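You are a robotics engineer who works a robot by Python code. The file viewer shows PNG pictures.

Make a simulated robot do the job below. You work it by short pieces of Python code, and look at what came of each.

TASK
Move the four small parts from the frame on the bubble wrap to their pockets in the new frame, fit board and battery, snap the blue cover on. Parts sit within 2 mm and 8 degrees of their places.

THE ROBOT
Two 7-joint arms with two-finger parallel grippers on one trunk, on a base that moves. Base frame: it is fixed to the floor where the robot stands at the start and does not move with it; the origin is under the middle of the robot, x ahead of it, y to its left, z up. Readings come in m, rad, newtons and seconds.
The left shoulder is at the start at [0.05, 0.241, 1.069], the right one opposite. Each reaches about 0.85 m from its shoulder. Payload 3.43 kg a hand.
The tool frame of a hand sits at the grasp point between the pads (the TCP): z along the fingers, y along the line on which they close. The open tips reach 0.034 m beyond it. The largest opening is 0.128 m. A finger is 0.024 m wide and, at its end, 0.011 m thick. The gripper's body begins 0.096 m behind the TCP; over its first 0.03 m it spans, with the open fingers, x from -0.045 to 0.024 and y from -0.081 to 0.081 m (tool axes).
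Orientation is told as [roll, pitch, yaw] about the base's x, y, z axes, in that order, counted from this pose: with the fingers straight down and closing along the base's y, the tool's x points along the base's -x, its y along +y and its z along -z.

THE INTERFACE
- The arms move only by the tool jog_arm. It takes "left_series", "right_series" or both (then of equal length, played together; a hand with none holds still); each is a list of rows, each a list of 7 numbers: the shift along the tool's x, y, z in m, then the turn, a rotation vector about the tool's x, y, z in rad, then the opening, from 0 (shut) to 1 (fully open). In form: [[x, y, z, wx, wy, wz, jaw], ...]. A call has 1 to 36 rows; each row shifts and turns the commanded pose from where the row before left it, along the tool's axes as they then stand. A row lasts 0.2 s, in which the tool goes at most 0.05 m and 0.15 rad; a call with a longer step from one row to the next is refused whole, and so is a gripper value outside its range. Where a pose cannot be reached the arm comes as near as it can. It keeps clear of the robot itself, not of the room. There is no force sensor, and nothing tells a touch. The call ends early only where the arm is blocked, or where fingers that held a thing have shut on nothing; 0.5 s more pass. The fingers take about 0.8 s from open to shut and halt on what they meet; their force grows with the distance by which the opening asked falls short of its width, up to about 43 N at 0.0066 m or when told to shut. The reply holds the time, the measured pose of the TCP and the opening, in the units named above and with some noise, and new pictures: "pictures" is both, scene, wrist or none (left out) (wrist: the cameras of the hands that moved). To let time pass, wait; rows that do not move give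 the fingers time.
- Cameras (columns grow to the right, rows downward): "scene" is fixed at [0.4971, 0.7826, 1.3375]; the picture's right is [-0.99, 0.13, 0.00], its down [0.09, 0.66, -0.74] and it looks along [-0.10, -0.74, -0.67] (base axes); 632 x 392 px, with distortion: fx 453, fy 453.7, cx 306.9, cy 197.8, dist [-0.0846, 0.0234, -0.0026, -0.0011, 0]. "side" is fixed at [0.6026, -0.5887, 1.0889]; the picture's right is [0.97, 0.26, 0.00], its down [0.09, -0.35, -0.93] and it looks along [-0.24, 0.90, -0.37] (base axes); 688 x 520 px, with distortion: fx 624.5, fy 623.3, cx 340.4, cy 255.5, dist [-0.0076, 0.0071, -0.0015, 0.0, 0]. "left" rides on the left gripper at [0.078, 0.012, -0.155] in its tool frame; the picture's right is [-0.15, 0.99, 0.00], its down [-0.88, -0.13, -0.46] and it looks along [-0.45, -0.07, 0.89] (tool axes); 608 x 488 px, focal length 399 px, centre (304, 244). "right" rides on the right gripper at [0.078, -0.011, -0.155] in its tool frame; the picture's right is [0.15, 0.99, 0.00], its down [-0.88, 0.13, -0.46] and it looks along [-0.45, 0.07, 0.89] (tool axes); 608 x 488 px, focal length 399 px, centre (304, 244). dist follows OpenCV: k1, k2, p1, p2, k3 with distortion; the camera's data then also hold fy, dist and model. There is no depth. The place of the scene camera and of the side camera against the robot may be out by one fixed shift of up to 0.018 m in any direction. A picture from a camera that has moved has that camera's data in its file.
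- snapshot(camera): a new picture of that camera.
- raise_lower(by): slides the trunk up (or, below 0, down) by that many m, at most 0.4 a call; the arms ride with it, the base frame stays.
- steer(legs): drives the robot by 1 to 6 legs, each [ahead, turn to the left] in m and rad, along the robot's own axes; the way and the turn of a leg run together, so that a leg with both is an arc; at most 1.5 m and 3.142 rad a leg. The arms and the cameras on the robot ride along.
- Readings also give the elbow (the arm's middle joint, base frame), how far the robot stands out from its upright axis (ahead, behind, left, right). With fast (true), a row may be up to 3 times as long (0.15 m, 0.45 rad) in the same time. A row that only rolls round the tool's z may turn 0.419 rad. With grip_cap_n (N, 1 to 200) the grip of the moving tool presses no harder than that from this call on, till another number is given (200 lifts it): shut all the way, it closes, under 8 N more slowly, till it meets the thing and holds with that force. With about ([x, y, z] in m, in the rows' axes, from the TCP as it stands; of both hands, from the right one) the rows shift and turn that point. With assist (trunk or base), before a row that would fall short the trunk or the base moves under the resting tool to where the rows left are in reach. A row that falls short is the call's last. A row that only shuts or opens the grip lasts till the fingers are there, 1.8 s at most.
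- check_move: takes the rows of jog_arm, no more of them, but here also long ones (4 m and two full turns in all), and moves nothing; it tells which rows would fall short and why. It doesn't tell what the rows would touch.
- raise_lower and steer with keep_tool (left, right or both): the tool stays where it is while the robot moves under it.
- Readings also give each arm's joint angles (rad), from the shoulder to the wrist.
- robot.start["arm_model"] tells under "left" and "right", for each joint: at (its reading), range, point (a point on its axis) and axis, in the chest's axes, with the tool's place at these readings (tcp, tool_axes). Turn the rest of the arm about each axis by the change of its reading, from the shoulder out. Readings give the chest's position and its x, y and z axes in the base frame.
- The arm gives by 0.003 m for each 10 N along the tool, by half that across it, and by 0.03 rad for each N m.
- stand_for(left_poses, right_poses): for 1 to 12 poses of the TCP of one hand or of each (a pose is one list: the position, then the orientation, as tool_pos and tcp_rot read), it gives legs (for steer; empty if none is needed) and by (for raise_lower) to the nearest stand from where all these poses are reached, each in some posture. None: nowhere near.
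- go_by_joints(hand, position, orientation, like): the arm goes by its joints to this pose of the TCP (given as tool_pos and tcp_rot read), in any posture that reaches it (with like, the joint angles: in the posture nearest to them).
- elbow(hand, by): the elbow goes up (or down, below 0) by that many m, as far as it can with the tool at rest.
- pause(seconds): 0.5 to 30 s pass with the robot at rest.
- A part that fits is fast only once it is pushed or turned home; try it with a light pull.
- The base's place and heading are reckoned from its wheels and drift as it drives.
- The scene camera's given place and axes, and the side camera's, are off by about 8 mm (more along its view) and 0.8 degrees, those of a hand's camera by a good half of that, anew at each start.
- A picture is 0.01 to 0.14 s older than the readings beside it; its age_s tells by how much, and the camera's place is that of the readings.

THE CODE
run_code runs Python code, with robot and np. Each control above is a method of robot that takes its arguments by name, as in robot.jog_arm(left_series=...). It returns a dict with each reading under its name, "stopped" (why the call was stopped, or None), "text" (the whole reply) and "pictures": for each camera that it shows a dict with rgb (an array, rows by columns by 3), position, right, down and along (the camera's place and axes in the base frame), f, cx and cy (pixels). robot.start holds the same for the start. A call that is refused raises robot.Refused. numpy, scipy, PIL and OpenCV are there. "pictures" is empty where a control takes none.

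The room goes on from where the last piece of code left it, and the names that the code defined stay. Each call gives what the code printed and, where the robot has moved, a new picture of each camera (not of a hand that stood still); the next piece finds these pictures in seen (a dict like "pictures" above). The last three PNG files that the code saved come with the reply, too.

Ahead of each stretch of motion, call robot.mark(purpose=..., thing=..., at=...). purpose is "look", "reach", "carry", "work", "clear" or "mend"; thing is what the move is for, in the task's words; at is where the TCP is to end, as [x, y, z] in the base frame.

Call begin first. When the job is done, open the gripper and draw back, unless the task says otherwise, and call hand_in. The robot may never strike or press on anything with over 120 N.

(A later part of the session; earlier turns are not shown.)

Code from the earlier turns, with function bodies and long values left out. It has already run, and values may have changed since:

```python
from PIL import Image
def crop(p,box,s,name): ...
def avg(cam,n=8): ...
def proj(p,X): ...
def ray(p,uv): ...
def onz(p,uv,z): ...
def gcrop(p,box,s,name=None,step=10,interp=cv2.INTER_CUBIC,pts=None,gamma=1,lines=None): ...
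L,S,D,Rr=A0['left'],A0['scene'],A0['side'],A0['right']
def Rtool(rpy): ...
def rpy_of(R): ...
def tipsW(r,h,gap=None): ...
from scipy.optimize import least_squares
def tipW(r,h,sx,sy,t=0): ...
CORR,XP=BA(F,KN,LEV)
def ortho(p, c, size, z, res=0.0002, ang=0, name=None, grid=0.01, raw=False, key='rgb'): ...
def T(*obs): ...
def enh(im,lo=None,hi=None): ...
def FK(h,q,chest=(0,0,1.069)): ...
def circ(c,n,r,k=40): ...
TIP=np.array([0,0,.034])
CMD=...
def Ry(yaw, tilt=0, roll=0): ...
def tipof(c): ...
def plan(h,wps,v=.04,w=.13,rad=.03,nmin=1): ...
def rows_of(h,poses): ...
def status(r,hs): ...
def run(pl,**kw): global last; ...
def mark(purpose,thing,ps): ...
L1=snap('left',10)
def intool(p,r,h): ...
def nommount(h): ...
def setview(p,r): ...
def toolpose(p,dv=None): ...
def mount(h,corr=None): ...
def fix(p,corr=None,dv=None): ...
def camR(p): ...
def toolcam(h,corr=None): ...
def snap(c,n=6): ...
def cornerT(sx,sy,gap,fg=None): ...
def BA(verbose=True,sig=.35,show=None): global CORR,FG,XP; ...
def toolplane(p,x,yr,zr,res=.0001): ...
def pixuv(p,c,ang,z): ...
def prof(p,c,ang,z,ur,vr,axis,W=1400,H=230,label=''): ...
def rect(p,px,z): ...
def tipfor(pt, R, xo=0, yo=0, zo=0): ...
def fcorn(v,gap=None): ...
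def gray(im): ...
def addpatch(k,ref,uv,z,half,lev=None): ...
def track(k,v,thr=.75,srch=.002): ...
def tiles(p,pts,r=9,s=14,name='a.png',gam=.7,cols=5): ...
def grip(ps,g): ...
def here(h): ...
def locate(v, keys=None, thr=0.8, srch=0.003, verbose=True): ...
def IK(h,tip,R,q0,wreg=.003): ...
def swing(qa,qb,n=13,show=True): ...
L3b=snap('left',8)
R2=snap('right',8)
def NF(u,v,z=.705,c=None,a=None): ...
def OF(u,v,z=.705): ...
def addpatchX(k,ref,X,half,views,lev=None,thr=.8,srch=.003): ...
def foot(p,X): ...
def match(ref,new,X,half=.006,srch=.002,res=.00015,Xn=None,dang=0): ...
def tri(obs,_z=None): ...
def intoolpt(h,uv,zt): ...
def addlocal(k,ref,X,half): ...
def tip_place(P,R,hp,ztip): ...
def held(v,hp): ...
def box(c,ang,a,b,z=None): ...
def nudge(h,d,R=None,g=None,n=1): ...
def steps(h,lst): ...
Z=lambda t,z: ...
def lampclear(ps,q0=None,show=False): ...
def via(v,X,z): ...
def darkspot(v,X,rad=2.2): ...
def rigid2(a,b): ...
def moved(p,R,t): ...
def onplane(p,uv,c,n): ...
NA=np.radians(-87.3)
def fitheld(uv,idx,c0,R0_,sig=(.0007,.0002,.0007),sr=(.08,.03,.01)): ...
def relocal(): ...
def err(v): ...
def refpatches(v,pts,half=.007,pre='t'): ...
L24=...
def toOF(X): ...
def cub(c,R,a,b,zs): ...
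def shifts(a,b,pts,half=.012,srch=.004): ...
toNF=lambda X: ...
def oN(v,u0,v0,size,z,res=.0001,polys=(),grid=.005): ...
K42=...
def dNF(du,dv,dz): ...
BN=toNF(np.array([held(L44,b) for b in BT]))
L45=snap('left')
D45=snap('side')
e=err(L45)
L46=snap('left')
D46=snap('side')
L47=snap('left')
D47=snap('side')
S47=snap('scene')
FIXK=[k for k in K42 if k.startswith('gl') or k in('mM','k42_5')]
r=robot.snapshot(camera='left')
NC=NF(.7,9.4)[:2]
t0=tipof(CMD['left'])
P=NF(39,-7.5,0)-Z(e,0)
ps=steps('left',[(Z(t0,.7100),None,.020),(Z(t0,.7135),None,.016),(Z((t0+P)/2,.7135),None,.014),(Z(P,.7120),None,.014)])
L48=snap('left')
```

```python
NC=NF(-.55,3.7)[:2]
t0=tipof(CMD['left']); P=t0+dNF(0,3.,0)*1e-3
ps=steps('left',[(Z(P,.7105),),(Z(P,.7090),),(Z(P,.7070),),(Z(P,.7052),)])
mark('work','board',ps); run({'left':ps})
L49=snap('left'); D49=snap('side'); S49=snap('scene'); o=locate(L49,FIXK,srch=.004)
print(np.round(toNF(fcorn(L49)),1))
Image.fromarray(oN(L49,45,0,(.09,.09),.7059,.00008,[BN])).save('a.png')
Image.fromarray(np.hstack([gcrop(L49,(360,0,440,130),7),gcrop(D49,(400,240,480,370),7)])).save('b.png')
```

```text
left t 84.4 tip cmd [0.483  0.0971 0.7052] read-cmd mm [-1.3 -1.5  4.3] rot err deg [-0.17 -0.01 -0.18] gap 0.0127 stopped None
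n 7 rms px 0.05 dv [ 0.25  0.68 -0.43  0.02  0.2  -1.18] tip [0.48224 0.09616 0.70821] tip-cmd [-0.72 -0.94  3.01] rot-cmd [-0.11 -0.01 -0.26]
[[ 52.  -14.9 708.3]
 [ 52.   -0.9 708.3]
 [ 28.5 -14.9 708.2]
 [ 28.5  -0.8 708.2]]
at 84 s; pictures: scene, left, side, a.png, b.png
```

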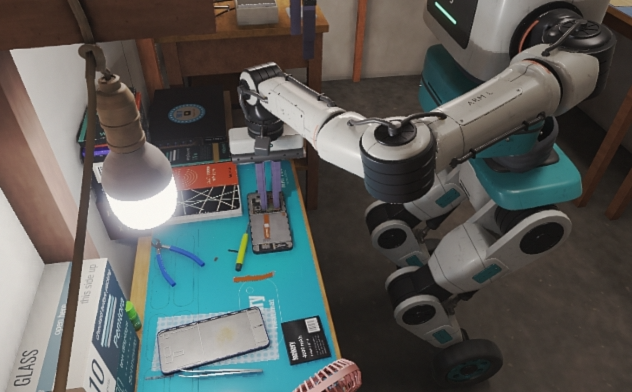

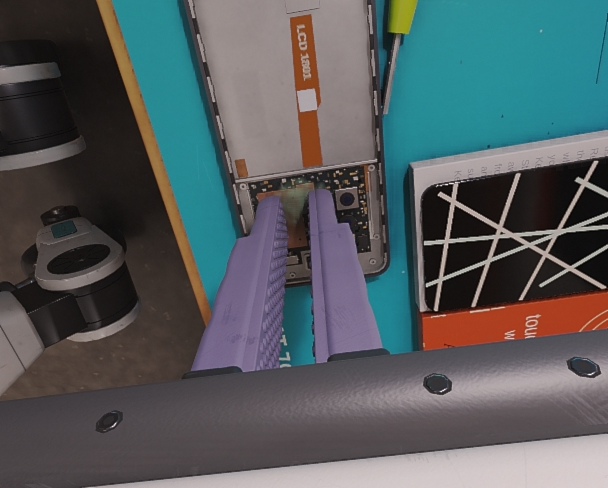

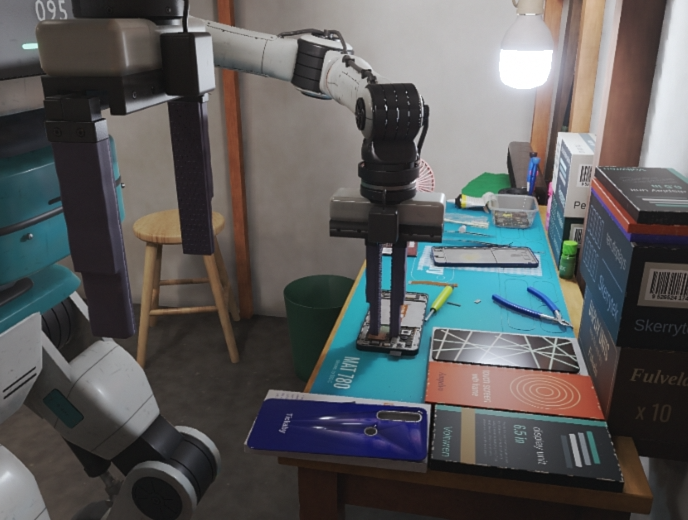

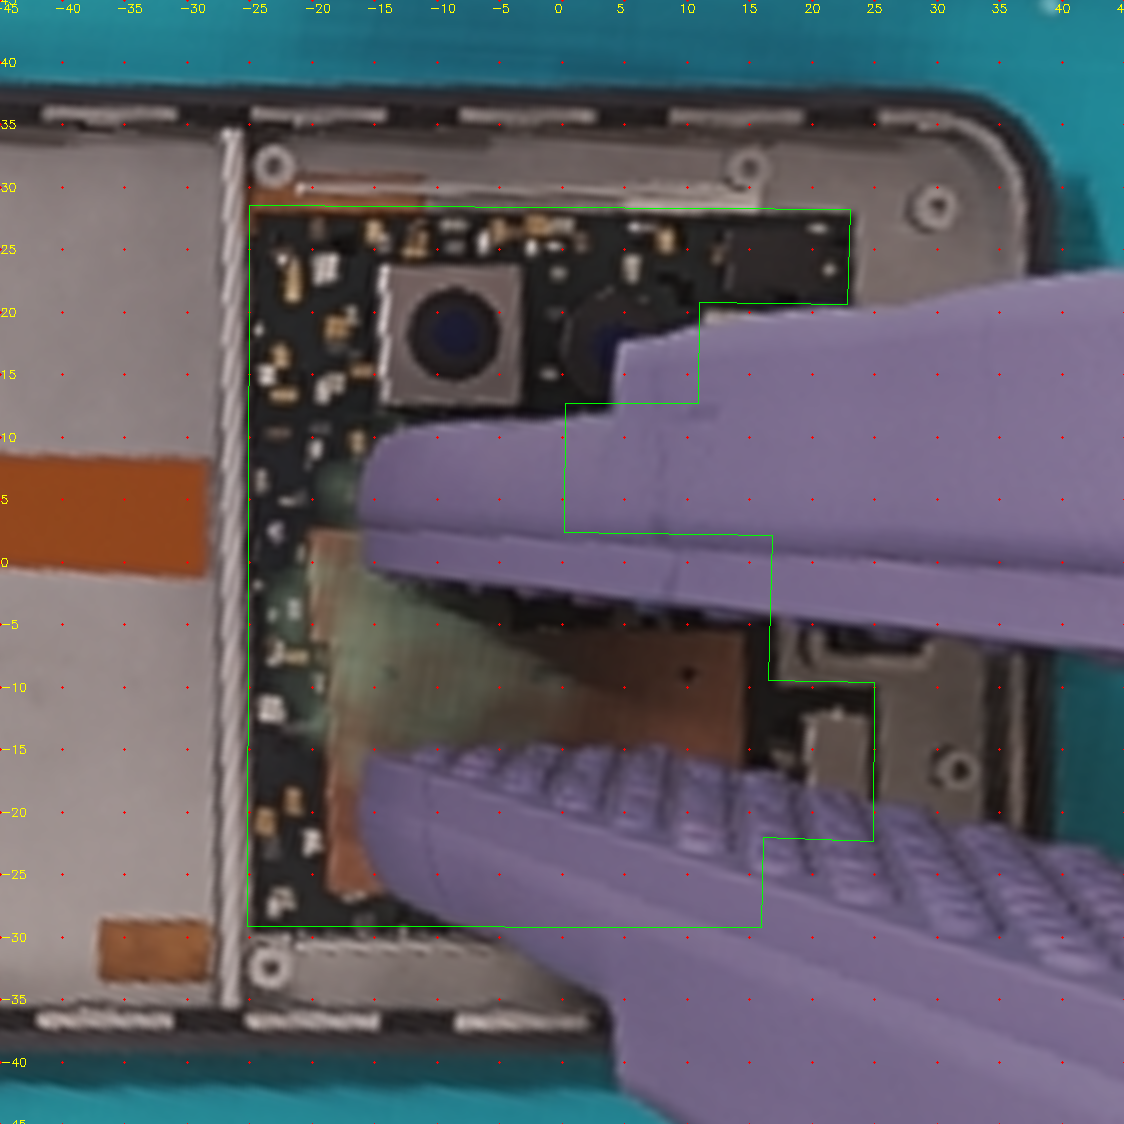

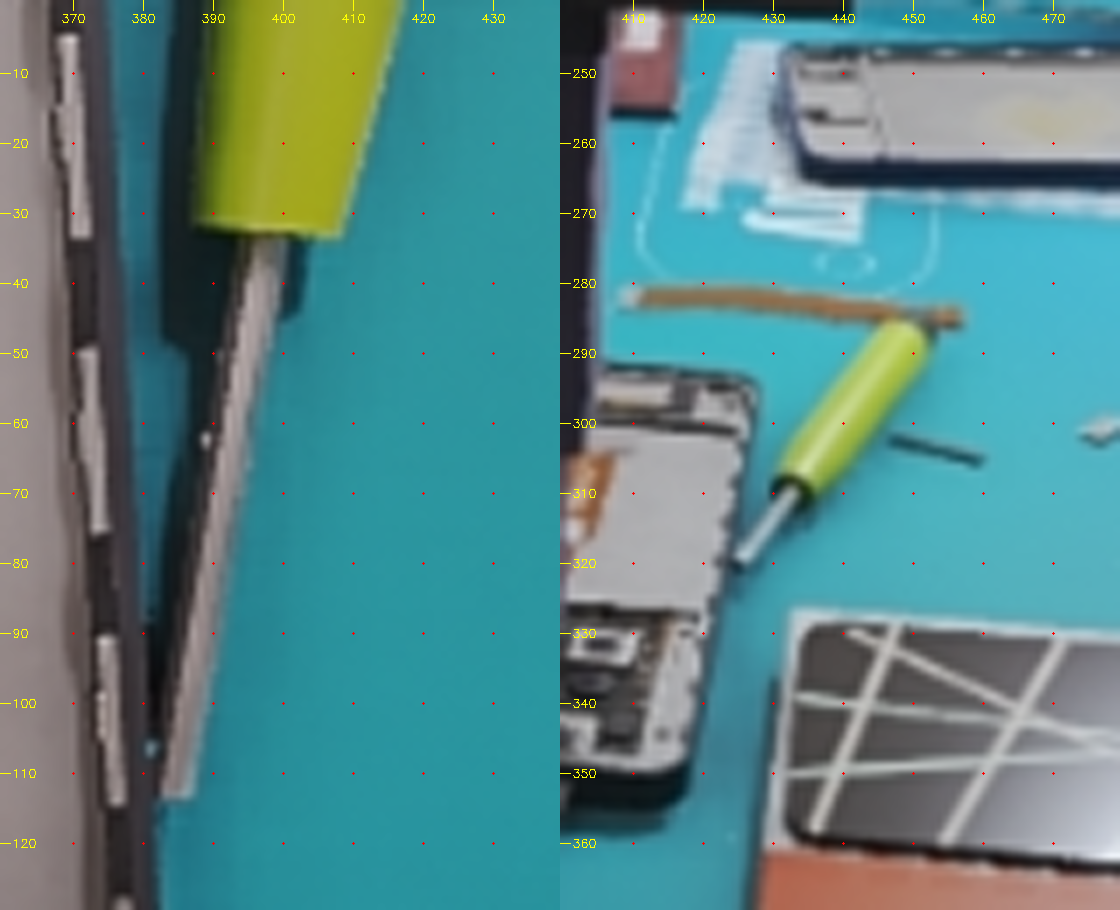

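```python
X=T((L49,(385,113)),(D49,(425,320))); print(toNF(np.array(X[0] if isinstance(X,tuple) else X)))
print(toNF(onz(fix(L49),np.array([[411.,163],[408,165]]),.7156)))
gcrop(R2,(0,0,608,488),2,'a.png',step=40)
gcrop(D49,(235,380,445,480),6,'b.png')
a=ortho(L,(.4476,.4052),(.1,.1),.7062,.0002);b=ortho(L1,(.4476,.4052),(.1,.1),.7062,.0002)
c=ortho(L24,(.4476,.4052),(.1,.1),.7062,.0002);d=ortho(L3b,(.4476,.4052),(.1,.1),.7062,.0002)
Image.fromarray(np.vstack([np.hstack([a,b]),np.hstack([c,d])])).save('c.png')
```

```text
[ -2.77596035  39.48207235 706.9       ]
[[ 19.64559416  48.79827689 715.6       ]
 [ 20.38119076  47.39469856 715.6       ]]
at 84 s; pictures: a.png, b.png, c.png
```

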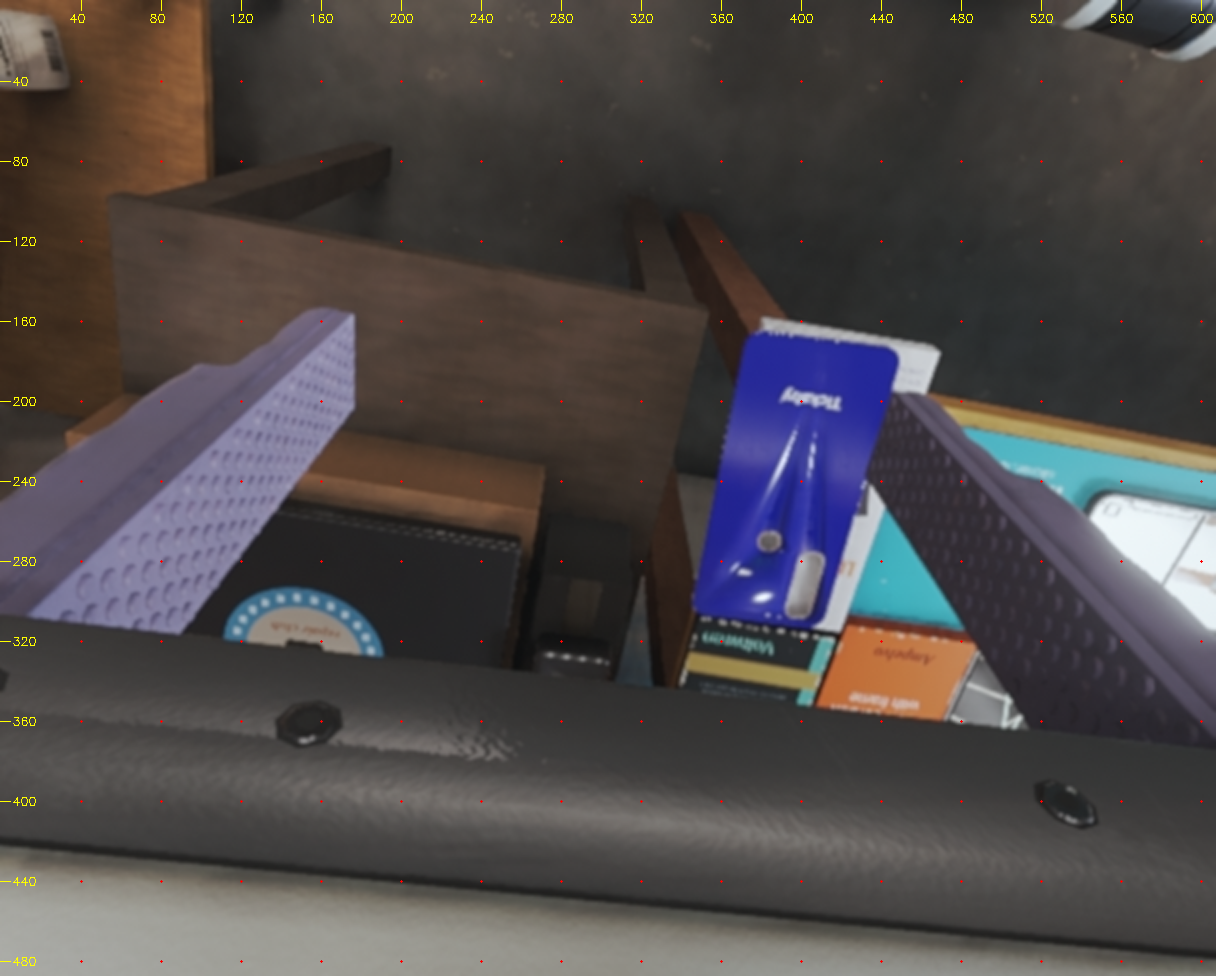

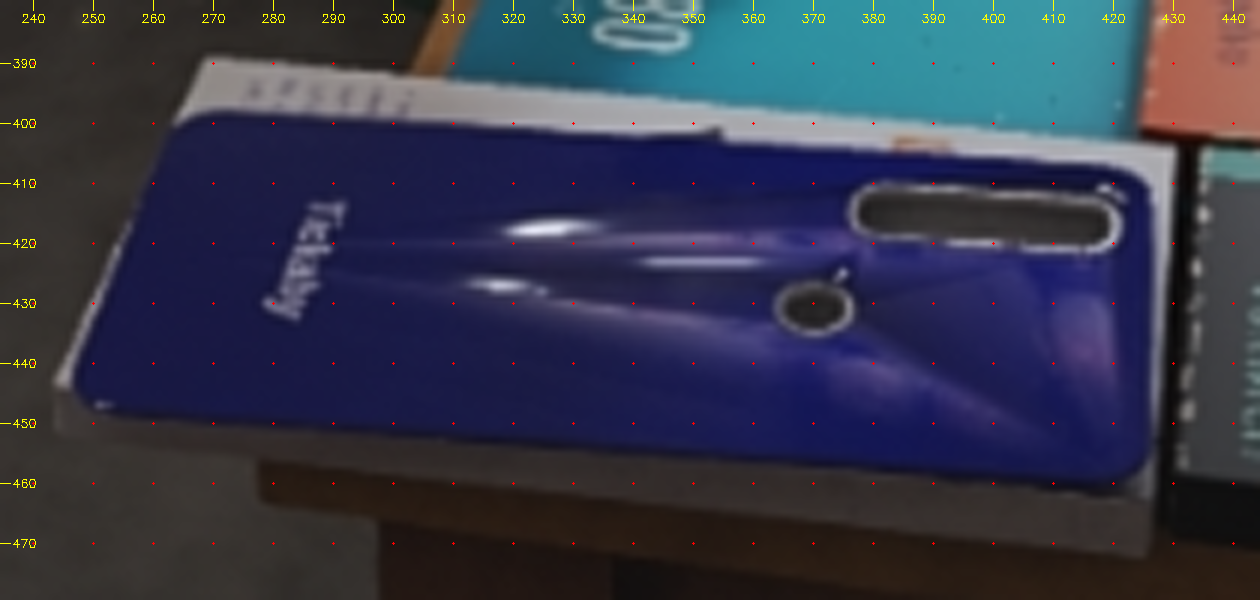

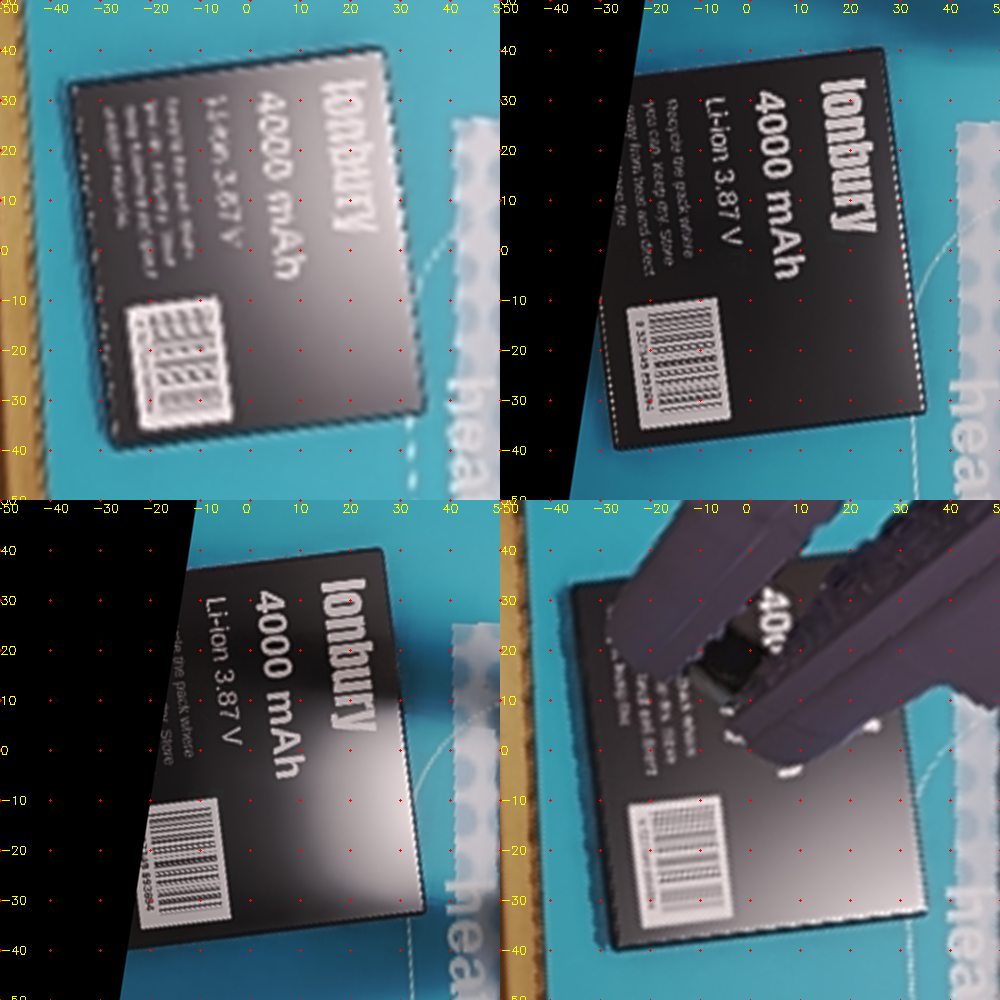

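```python
t0=tipof(CMD['left']); e=np.array([-.0007,-.0005,0]); P=NF(-3,0,0)-e; Q=P+dNF(0,-16.5,0)*1e-3
ps=steps('left',[(Z(t0,.7100),),(Z(t0,.7145),),(Z(.65*t0+.35*P,.7165),),(Z(.15*t0+.85*P,.7145),),(Z(P,.7100),),(Z(P,.7065),),(Z(P,.7040),)]+[(Z(P+(Q-P)*f,.7040),) for f in(.15,.45,.75,.93,1.)]+[(Z(Q,.7070),),(Z(Q,.7140),)])
mark('mend','new frame',ps); run({'left':ps})
L50=snap('left'); D50=snap('side'); S50=snap('scene'); o=locate(L50,FIXK,srch=.004)
Image.fromarray(oN(L50,0,-10,(.19,.13),.7059,.00016,grid=.01)).save('a.png')
```

```text
left t 87.6 tip cmd [0.4723 0.1395 0.714 ] read-cmd mm [-1.3 -1.4  0.9] rot err deg [-0.17 -0.01 -0.18] gap 0.0127 stopped None
n 7 rms px 0.04 dv [-0.14  0.38 -0.12  0.03 -0.01 -0.67] tip [0.47111 0.13849 0.71368] tip-cmd [-1.16 -1.   -0.32] rot-cmd [-0.17 -0.04 -0.25]
at 88 s; pictures: scene, left, side, a.png
```

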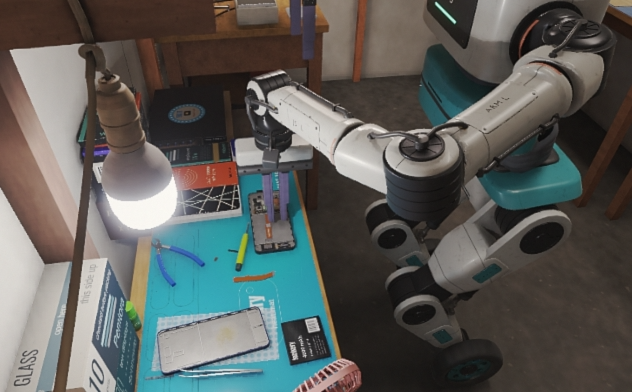

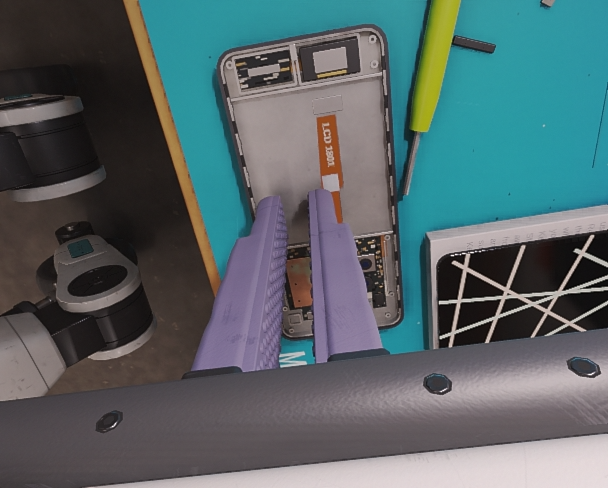

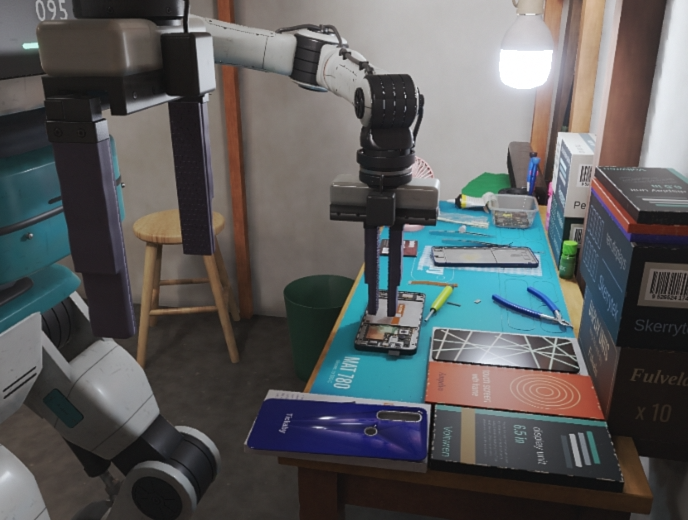

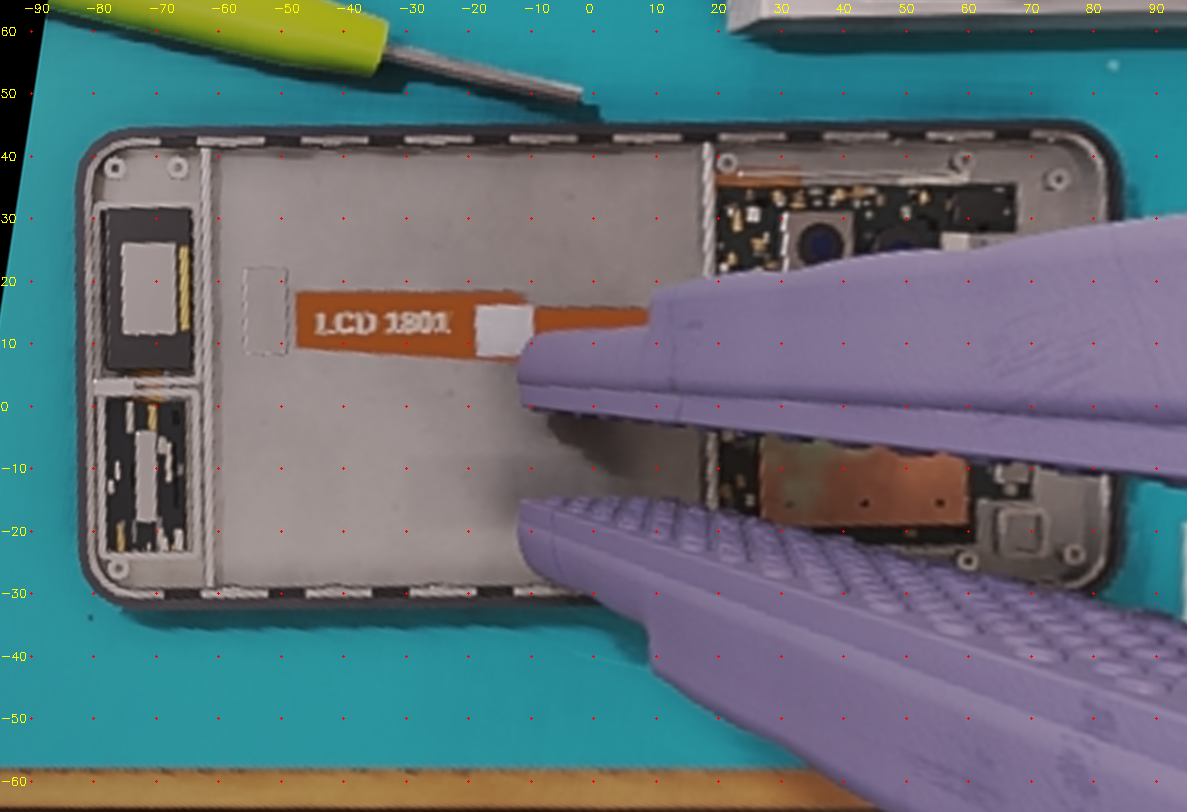

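```python
t0=tipof(CMD['left']); P=t0+dNF(3,-.5,0)*1e-3; Q=P+dNF(0,-17.5,0)*1e-3
ps=steps('left',[(Z(P,.7095),),(Z(P,.7066),)]+[(Z(P+(Q-P)*f,.7066),) for f in(.15,.35,.58,.8,.94,1.)]+[(Z(Q,.7095)+dNF(0,1.5,0)*1e-3,),(Z(Q,.7150)+dNF(0,2,0)*1e-3,)])
mark('mend','new frame',ps); run({'left':ps})
L51=snap('left'); D51=snap('side'); S51=snap('scene'); o=locate(L51,FIXK,srch=.004)
Image.fromarray(oN(L51,0,-10,(.19,.13),.7059,.00016,grid=.01)).save('a.png')
```

```text
left t 90.0 tip cmd [0.4564 0.1357 0.715 ] read-cmd mm [-1.6 -1.1  1.5] rot err deg [-0.17 -0.01 -0.18] gap 0.0127 stopped None
n 7 rms px 0.05 dv [ 0.38  0.48 -0.46  0.16  0.25 -0.85] tip [0.45527 0.13531 0.715  ] tip-cmd [-1.16 -0.42  0.  ] rot-cmd [-0.12  0.04 -0.22]
at 90 s; pictures: scene, left, side, a.png
```

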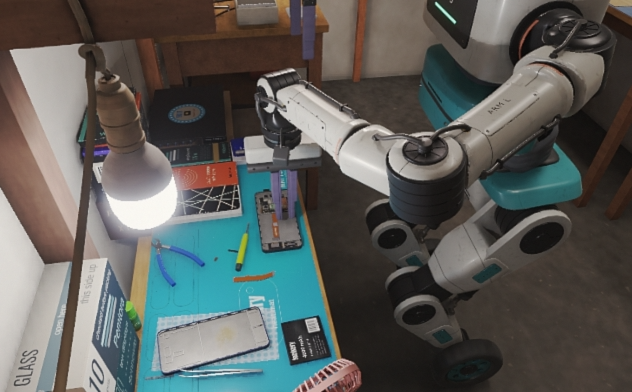

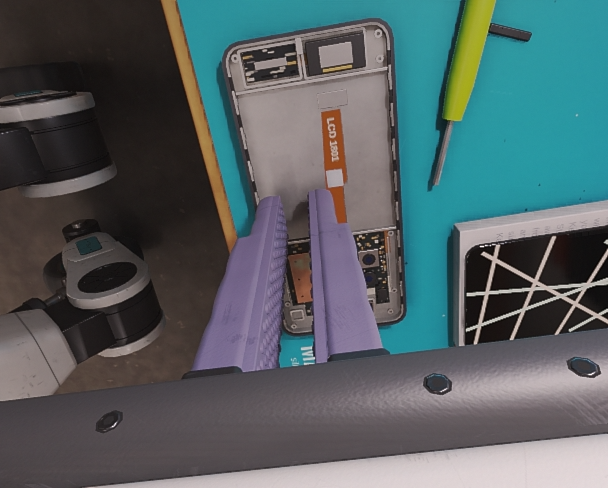

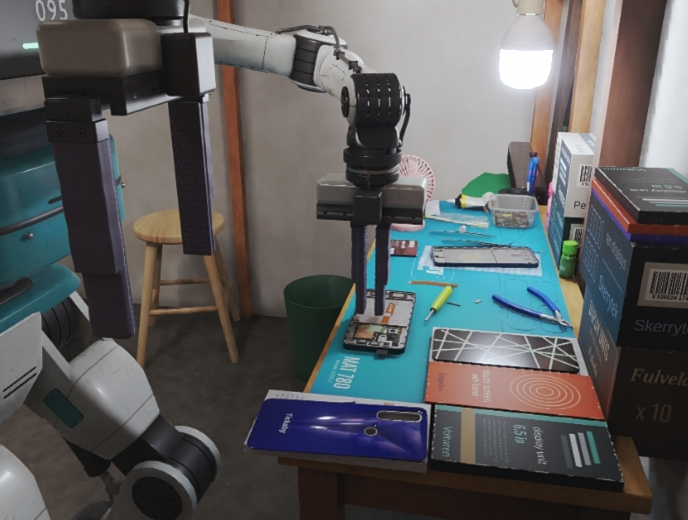

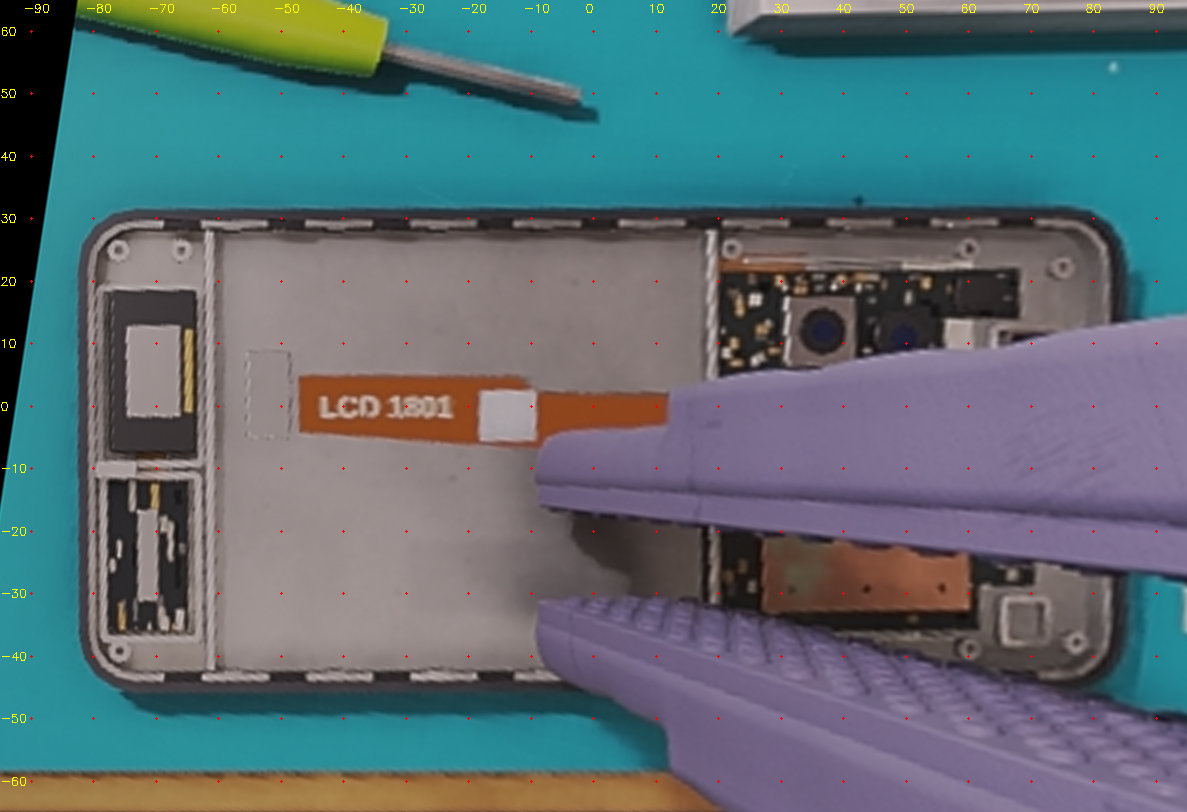

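```python
NC=NF(.1,-16.9)[:2]; NA=NA+np.radians(.13); print(NC,np.degrees(NA))
FREF=(L51,np.array(NC).copy(),NA)
FP=[(-76,32,.706),(-66,32,.706),(-76,-32,.706),(22,32,.706),(60,32,.706),(75,29,.706),(60,-32,.706),(77,-31,.706),(-49,36.3,.7079),(-32,36.3,.7079),(-15,36.3,.7079),(1,36.3,.7079),(-49,-36.3,.7079),(-32,-36.3,.7079),(-63,-3,.7065)]
def framepose(v,set_=True,srch=.003):
    global NC,NA
    ref,c0,a0=FREF; A=[];B=[]
    for u,w,z in FP:
        Xn=NF(u,w,z); q=proj(fix(v),Xn)
        if not(12<q[0]<596 and 12<q[1]<345): continue
        m,s=match(ref,v,NF(u,w,z,c0,a0),.005,srch,Xn=Xn,dang=NA-a0)
        if s>.8: A.append((u,w)); B.append(toNF(onz(fix(v),m,z))[:2])
    A=np.array(A,float);B=np.array(B)
    f=lambda x:(A+x[:2]+x[2]*np.c_[-A[:,1],A[:,0]]-B).ravel()
    s=least_squares(f,np.zeros(3),loss='soft_l1',f_scale=.1)
    print('frame n',len(A),'shift',np.round(s.x[:2],2),'deg',round(np.degrees(s.x[2]),2),'rms',round(float(np.sqrt(np.mean(s.fun**2))),2))
    if set_: NC=NF(s.x[0],s.x[1])[:2]; NA=NA+s.x[2]
K51=[k for k in FIXK if k.startswith('gl')]+refpatches(L51,[onz(fix(L51),np.array(u,float),z) for u,z in [((528,36),.7035),((436,182),.7075),((452,120),.709),((458,226),.7156),((529,103),.7017)]],pre='k51_')
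t0=tipof(CMD['left']); Rt=Ry(-83.3,0); tg=np.array([.4476+.0009,.4052+.0003,.7046])
ps=plan('left',[(Z(t0,.728)+[0,.01,0],None,.03),(Z((t0+tg)/2,.742),Rt,.073),(Z(tg,.728),Rt,.073),(Z(tg,.710),Rt,.073)],v=.045,rad=.015)+steps('left',[(tg,Rt,.073)])
lc=lampclear(ps,show=True); print(len(ps),lc)
mark('reach','battery',ps); run({'left':ps})
L52=snap('left');D52=snap('side');S52=snap('scene')
o=locate(L52,['bt1','bt2','bt3','bt4','bt5','mt1','mt2','mt3','mt4','mt5','ms0','ms1','ms2','ms3']); print([x[0] for x in o]); print(np.round(fcorn(L52),4))
gcrop(L52,(150,80,450,330),4,'a.png',step=20)
```

```text
[0.471316   0.13587127] -87.17
q end [ 1.3   1.19 -1.53  1.66  1.45 -1.38 -0.98] err 0.0 wrist [0.449 0.405 0.975]
10 [166. 146. 130. 121. 103.  94.  94. 102. 104. 105.]
left t 92.4 tip cmd [0.4485 0.4055 0.7046] read-cmd mm [-2.5 -1.7 -0.1] rot err deg [ 0.02 -0.17  0.11] gap 0.0726 stopped None
n 10 rms px 0.09 dv [ 0.23  0.01 -0.14 -0.88  1.33  1.  ] tip [0.446   0.40414 0.70491] tip-cmd [-2.5  -1.36  0.31] rot-cmd [-0.04 -0.06  0.18]
['bt1', 'bt2', 'bt3', 'bt4', 'bt5', 'mt1', 'mt3', 'mt4', 'mt5', 'ms0']
[[0.4107 0.388  0.7049]
 [0.4841 0.3969 0.705 ]
 [0.4079 0.4114 0.7049]
 [0.4813 0.4202 0.705 ]]
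at 92 s; pictures: scene, left, side, a.png
```

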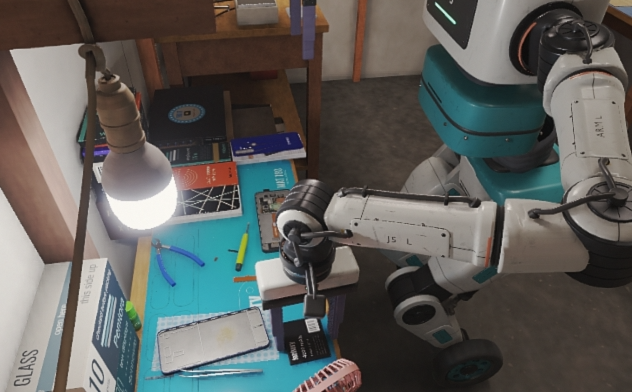

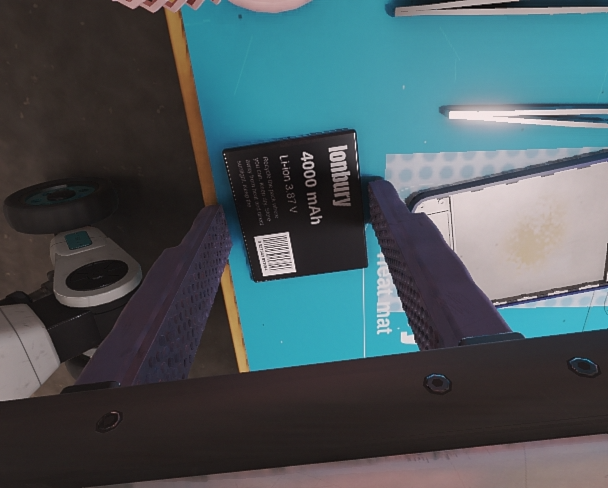

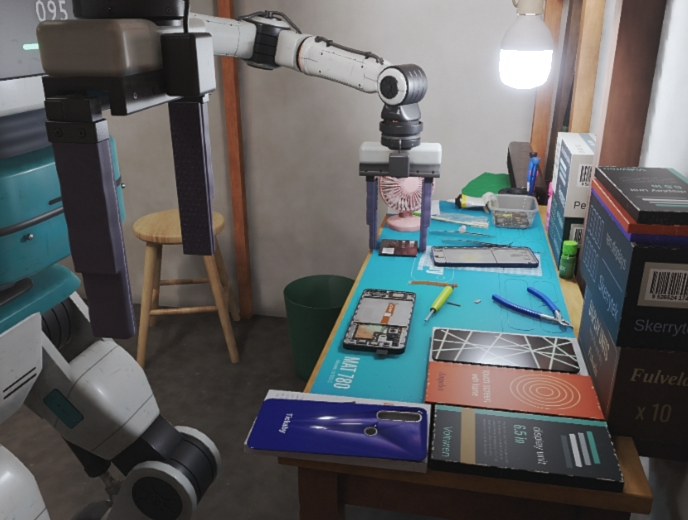

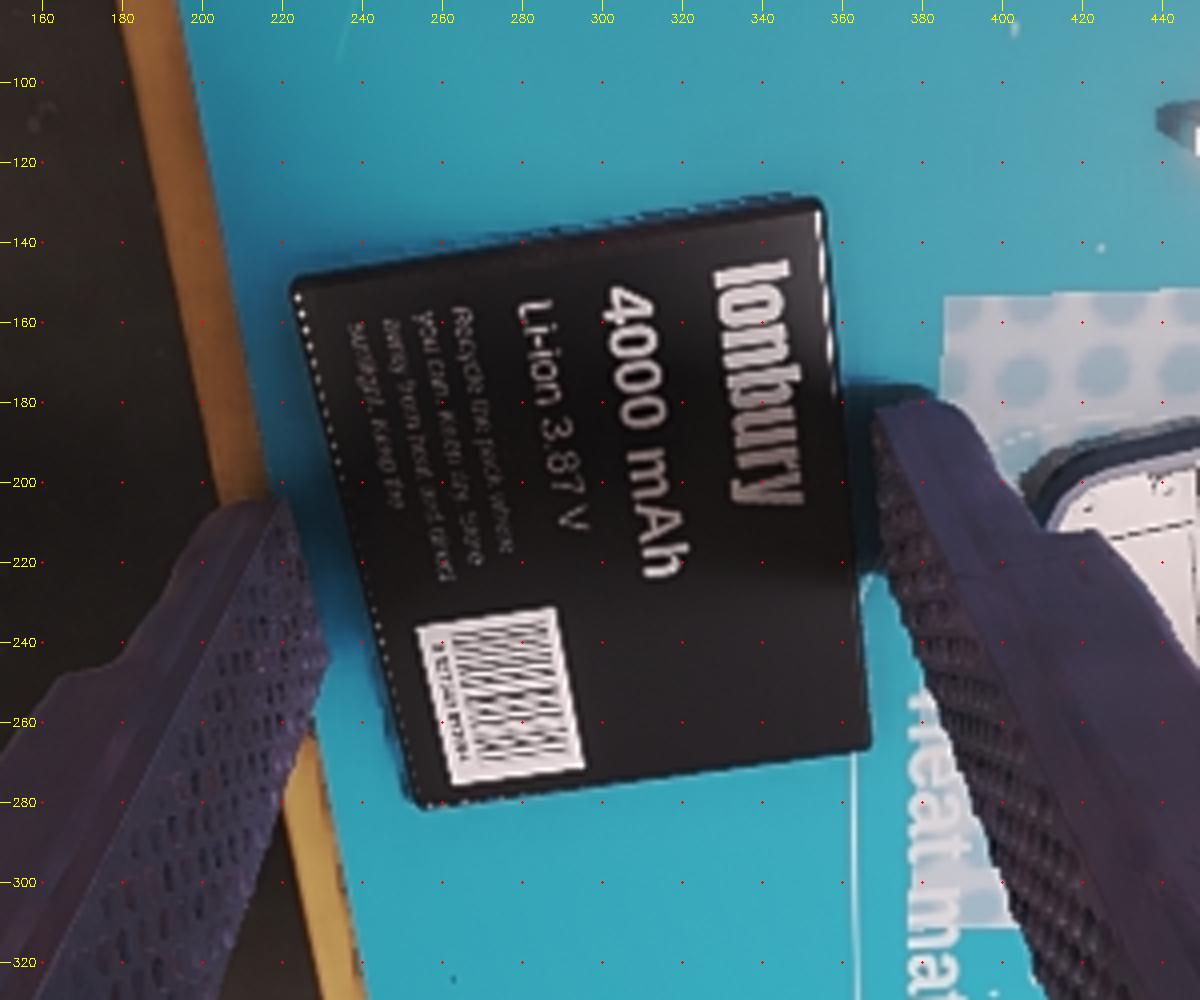

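```python
c=rect(L52,[(222,150.5),(355.5,130.3),(367.5,266.5),(253.8,282.2)],.7057)
tp,tR=toolpose(L52); d=(c-(tp+tR@TIP))*1e3; print(d)
ps=nudge('left',(d[0]*.7,d[1]*.7,-.5),g=.069,n=2); ps=grip(ps,0)
mark('reach','battery',ps); run({'left':ps},grip_cap_n=10)
L53=snap('left')
K52=['mt1','mt3','mt4','mt5','ms0']+refpatches(L52,[onz(fix(L52),np.array(u,float),z) for u,z in [((387,155),.7022),((450,115),.706),((424,141),.7017),((403,86),.7017),((240,16),.7017),((263,324),.7017)]],pre='k52_')
o=locate(L53,K52)
gcrop(L53,(150,80,450,330),4,'a.png',step=20)
```

```text
c [0.4475 0.4055 0.7057] e1 63.1 6.9 e2 73.8 -83.4
[1.47712437 1.36043835 0.79212695]
left t 94.3 tip cmd [0.4495 0.4065 0.7041] read-cmd mm [-1.1 -1.1 -0.8] rot err deg [ 0.02 -0.17  0.11] gap 0.0634 stopped None
n 10 rms px 1.31 dv [  0.24   0.02  -0.32 -10.61   1.13  -0.72] tip [0.44842 0.40524 0.7028 ] tip-cmd [-1.11 -1.22 -1.3 ] rot-cmd [-0.57 -0.09  0.05]
at 94 s; pictures: scene, left, side, a.png
```

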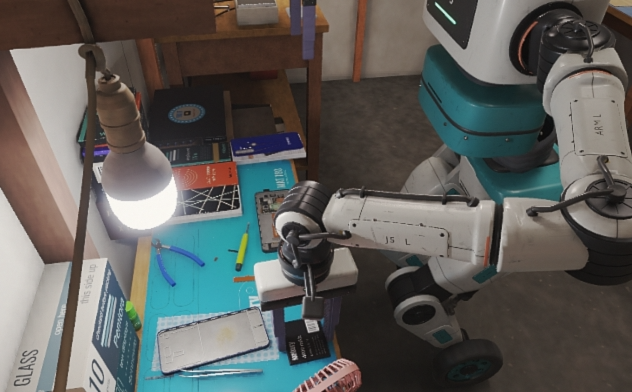

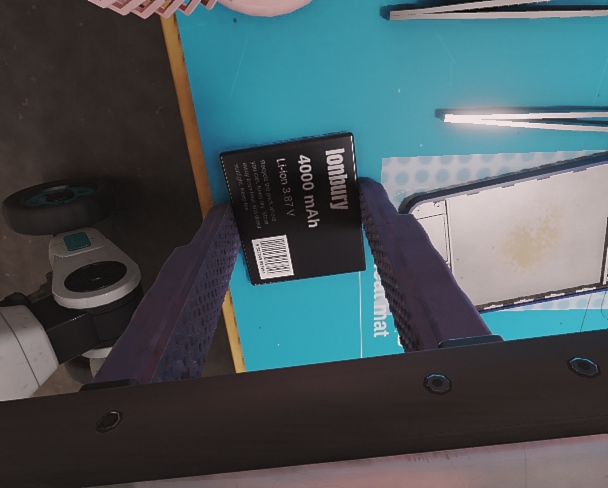

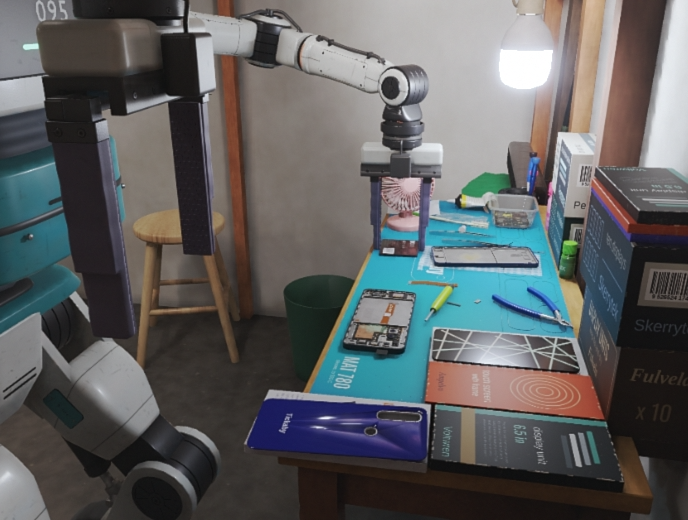

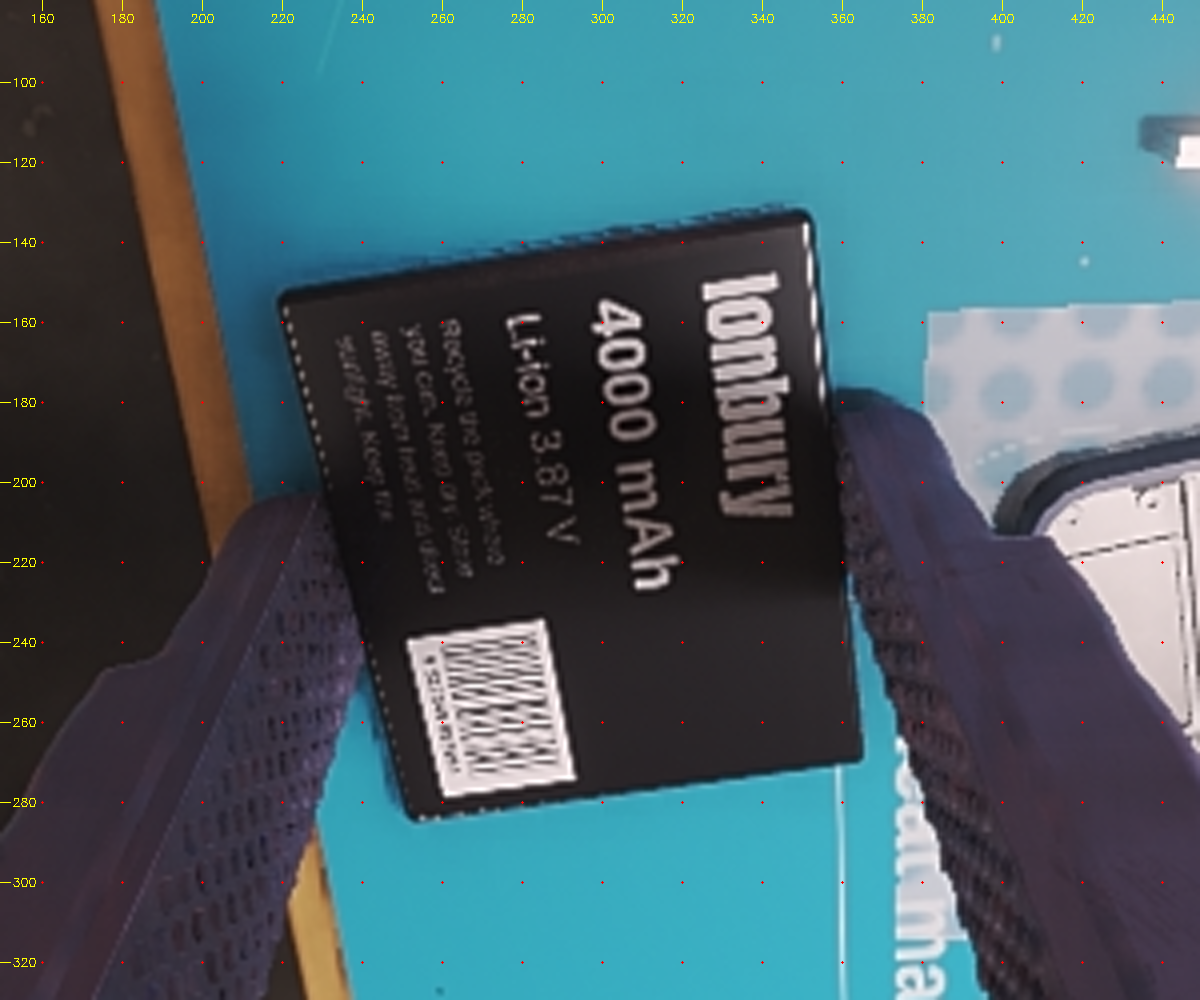

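```python
for k,X,m in o: print(k,np.round(proj(fix(L53),X)-m,2),end='; ')
L53['dv']=np.zeros(6)
K52b=refpatches(L52,[XP[k] for k in('mt3','mt4','mt5','ms0')],pre='k52b_')+['k52_0','k52_1','k52_2','k52_3']
o=locate(L53,K52b)
for k,X,m in o: print(k,np.round(proj(fix(L53),X)-m,2),end='; ')
tpx=np.array([(218.5,153.5),(352.3,133.5),(365.2,269.7),(251.3,285.3)])
c=rect(L53,tpx,.7057); tp,tR=toolpose(L53); TT=(onz(fix(L53),tpx,.7057)-tp)@tR; print(np.round(TT*1e3,1),np.round(TT.mean(0)*1e3,2))
```

```text
mt1 [-0.23  0.01]; mt4 [-0.15 -0.3 ]; mt5 [ 0.14 -0.05]; ms0 [ 0.05 -0.08]; k52_0 [-0.2   0.11]; k52_1 [ 0.34 -0.05]; k52_2 [-0.06  0.01]; k52_3 [-0.04 -0.32]; k52_4 [5.11 2.73]; k52_5 [-0.41  0.24]; n 6 rms px 0.05 dv [-0.12 -0.09  0.46  0.07  0.01 -0.1 ] tip [0.4481  0.40549 0.70357] tip-cmd [-1.43 -0.97 -0.53] rot-cmd [ 0.04 -0.15  0.09]
k52b_1 [-0.   -0.02]; k52b_2 [-0.07  0.  ]; k52_0 [0.05 0.06]; k52_1 [ 0.09 -0.  ]; k52_2 [-0.08 -0.01]; k52_3 [ 0.   -0.02]; c [0.4481 0.4057 0.7057] e1 63.0 6.7 e2 73.9 -83.4
[[ 37.4 -31.3  31.8]
 [ 37.   31.6  32. ]
 [-36.6  31.5  31.9]
 [-36.7 -31.6  31.8]] [ 0.25  0.05 31.87]
at 94 s; pictures: none, as the robot has not moved
```

```python
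ht=TT.mean(0); Rn=Ry(np.degrees(NA)+.05,0); tg=tip_place(NF(-21.6,0),Rn,ht,.7125)+[.0012,.0005,0]
t0=tipof(CMD['left'])
ps=plan('left',[(Z(t0,.727),None,None),(Z((t0+tg)/2,.742),Rn,None),(Z(tg,.731),Rn,None),(Z(tg,.717),Rn,None)],v=.04,rad=.015)+steps('left',[(tg,Rn)])
print(len(ps))
mark('carry','battery',ps); run({'left':ps})
L54=snap('left');D54=snap('side');S54=snap('scene')
o=locate(L54,K51); print([x[0] for x in o]); framepose(L54,False)
TN=toNF(np.array([held(L54,b) for b in TT])); print(np.round(TN,2),np.round(TN.mean(0),2))
Image.fromarray(oN(L54,-10,0,(.16,.1),.7059,.00014,[TN],grid=.01)).save('a.png')
gcrop(L54,(150,80,450,330),4,'b.png',step=20,lines=[tpx])
```

```text
11
left t 96.9 tip cmd [0.4714 0.1577 0.7125] read-cmd mm [-0.3  0.3  0.1] rot err deg [-0.11 -0.06 -0.14] gap 0.0634 stopped None
n 4 rms px 0.16 dv [ 0.39  0.61 -0.16 -0.13 -0.99 -0.1 ] tip [0.47143 0.1583  0.71222] tip-cmd [ 0.02  0.61 -0.28] rot-cmd [-0.09 -0.1  -0.13]
['gl4', 'gl5', 'k51_0', 'k51_2']
frame n 5 shift [ 0.15 -0.06] deg 0.03 rms 0.12
[[-59.84 -30.05 714.31]
 [-59.32  32.9  714.24]
 [ 14.25  32.65 714.39]
 [ 14.31 -30.44 714.46]] [-22.65   1.27 714.35]
at 97 s; pictures: scene, left, side, a.png, b.png
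```

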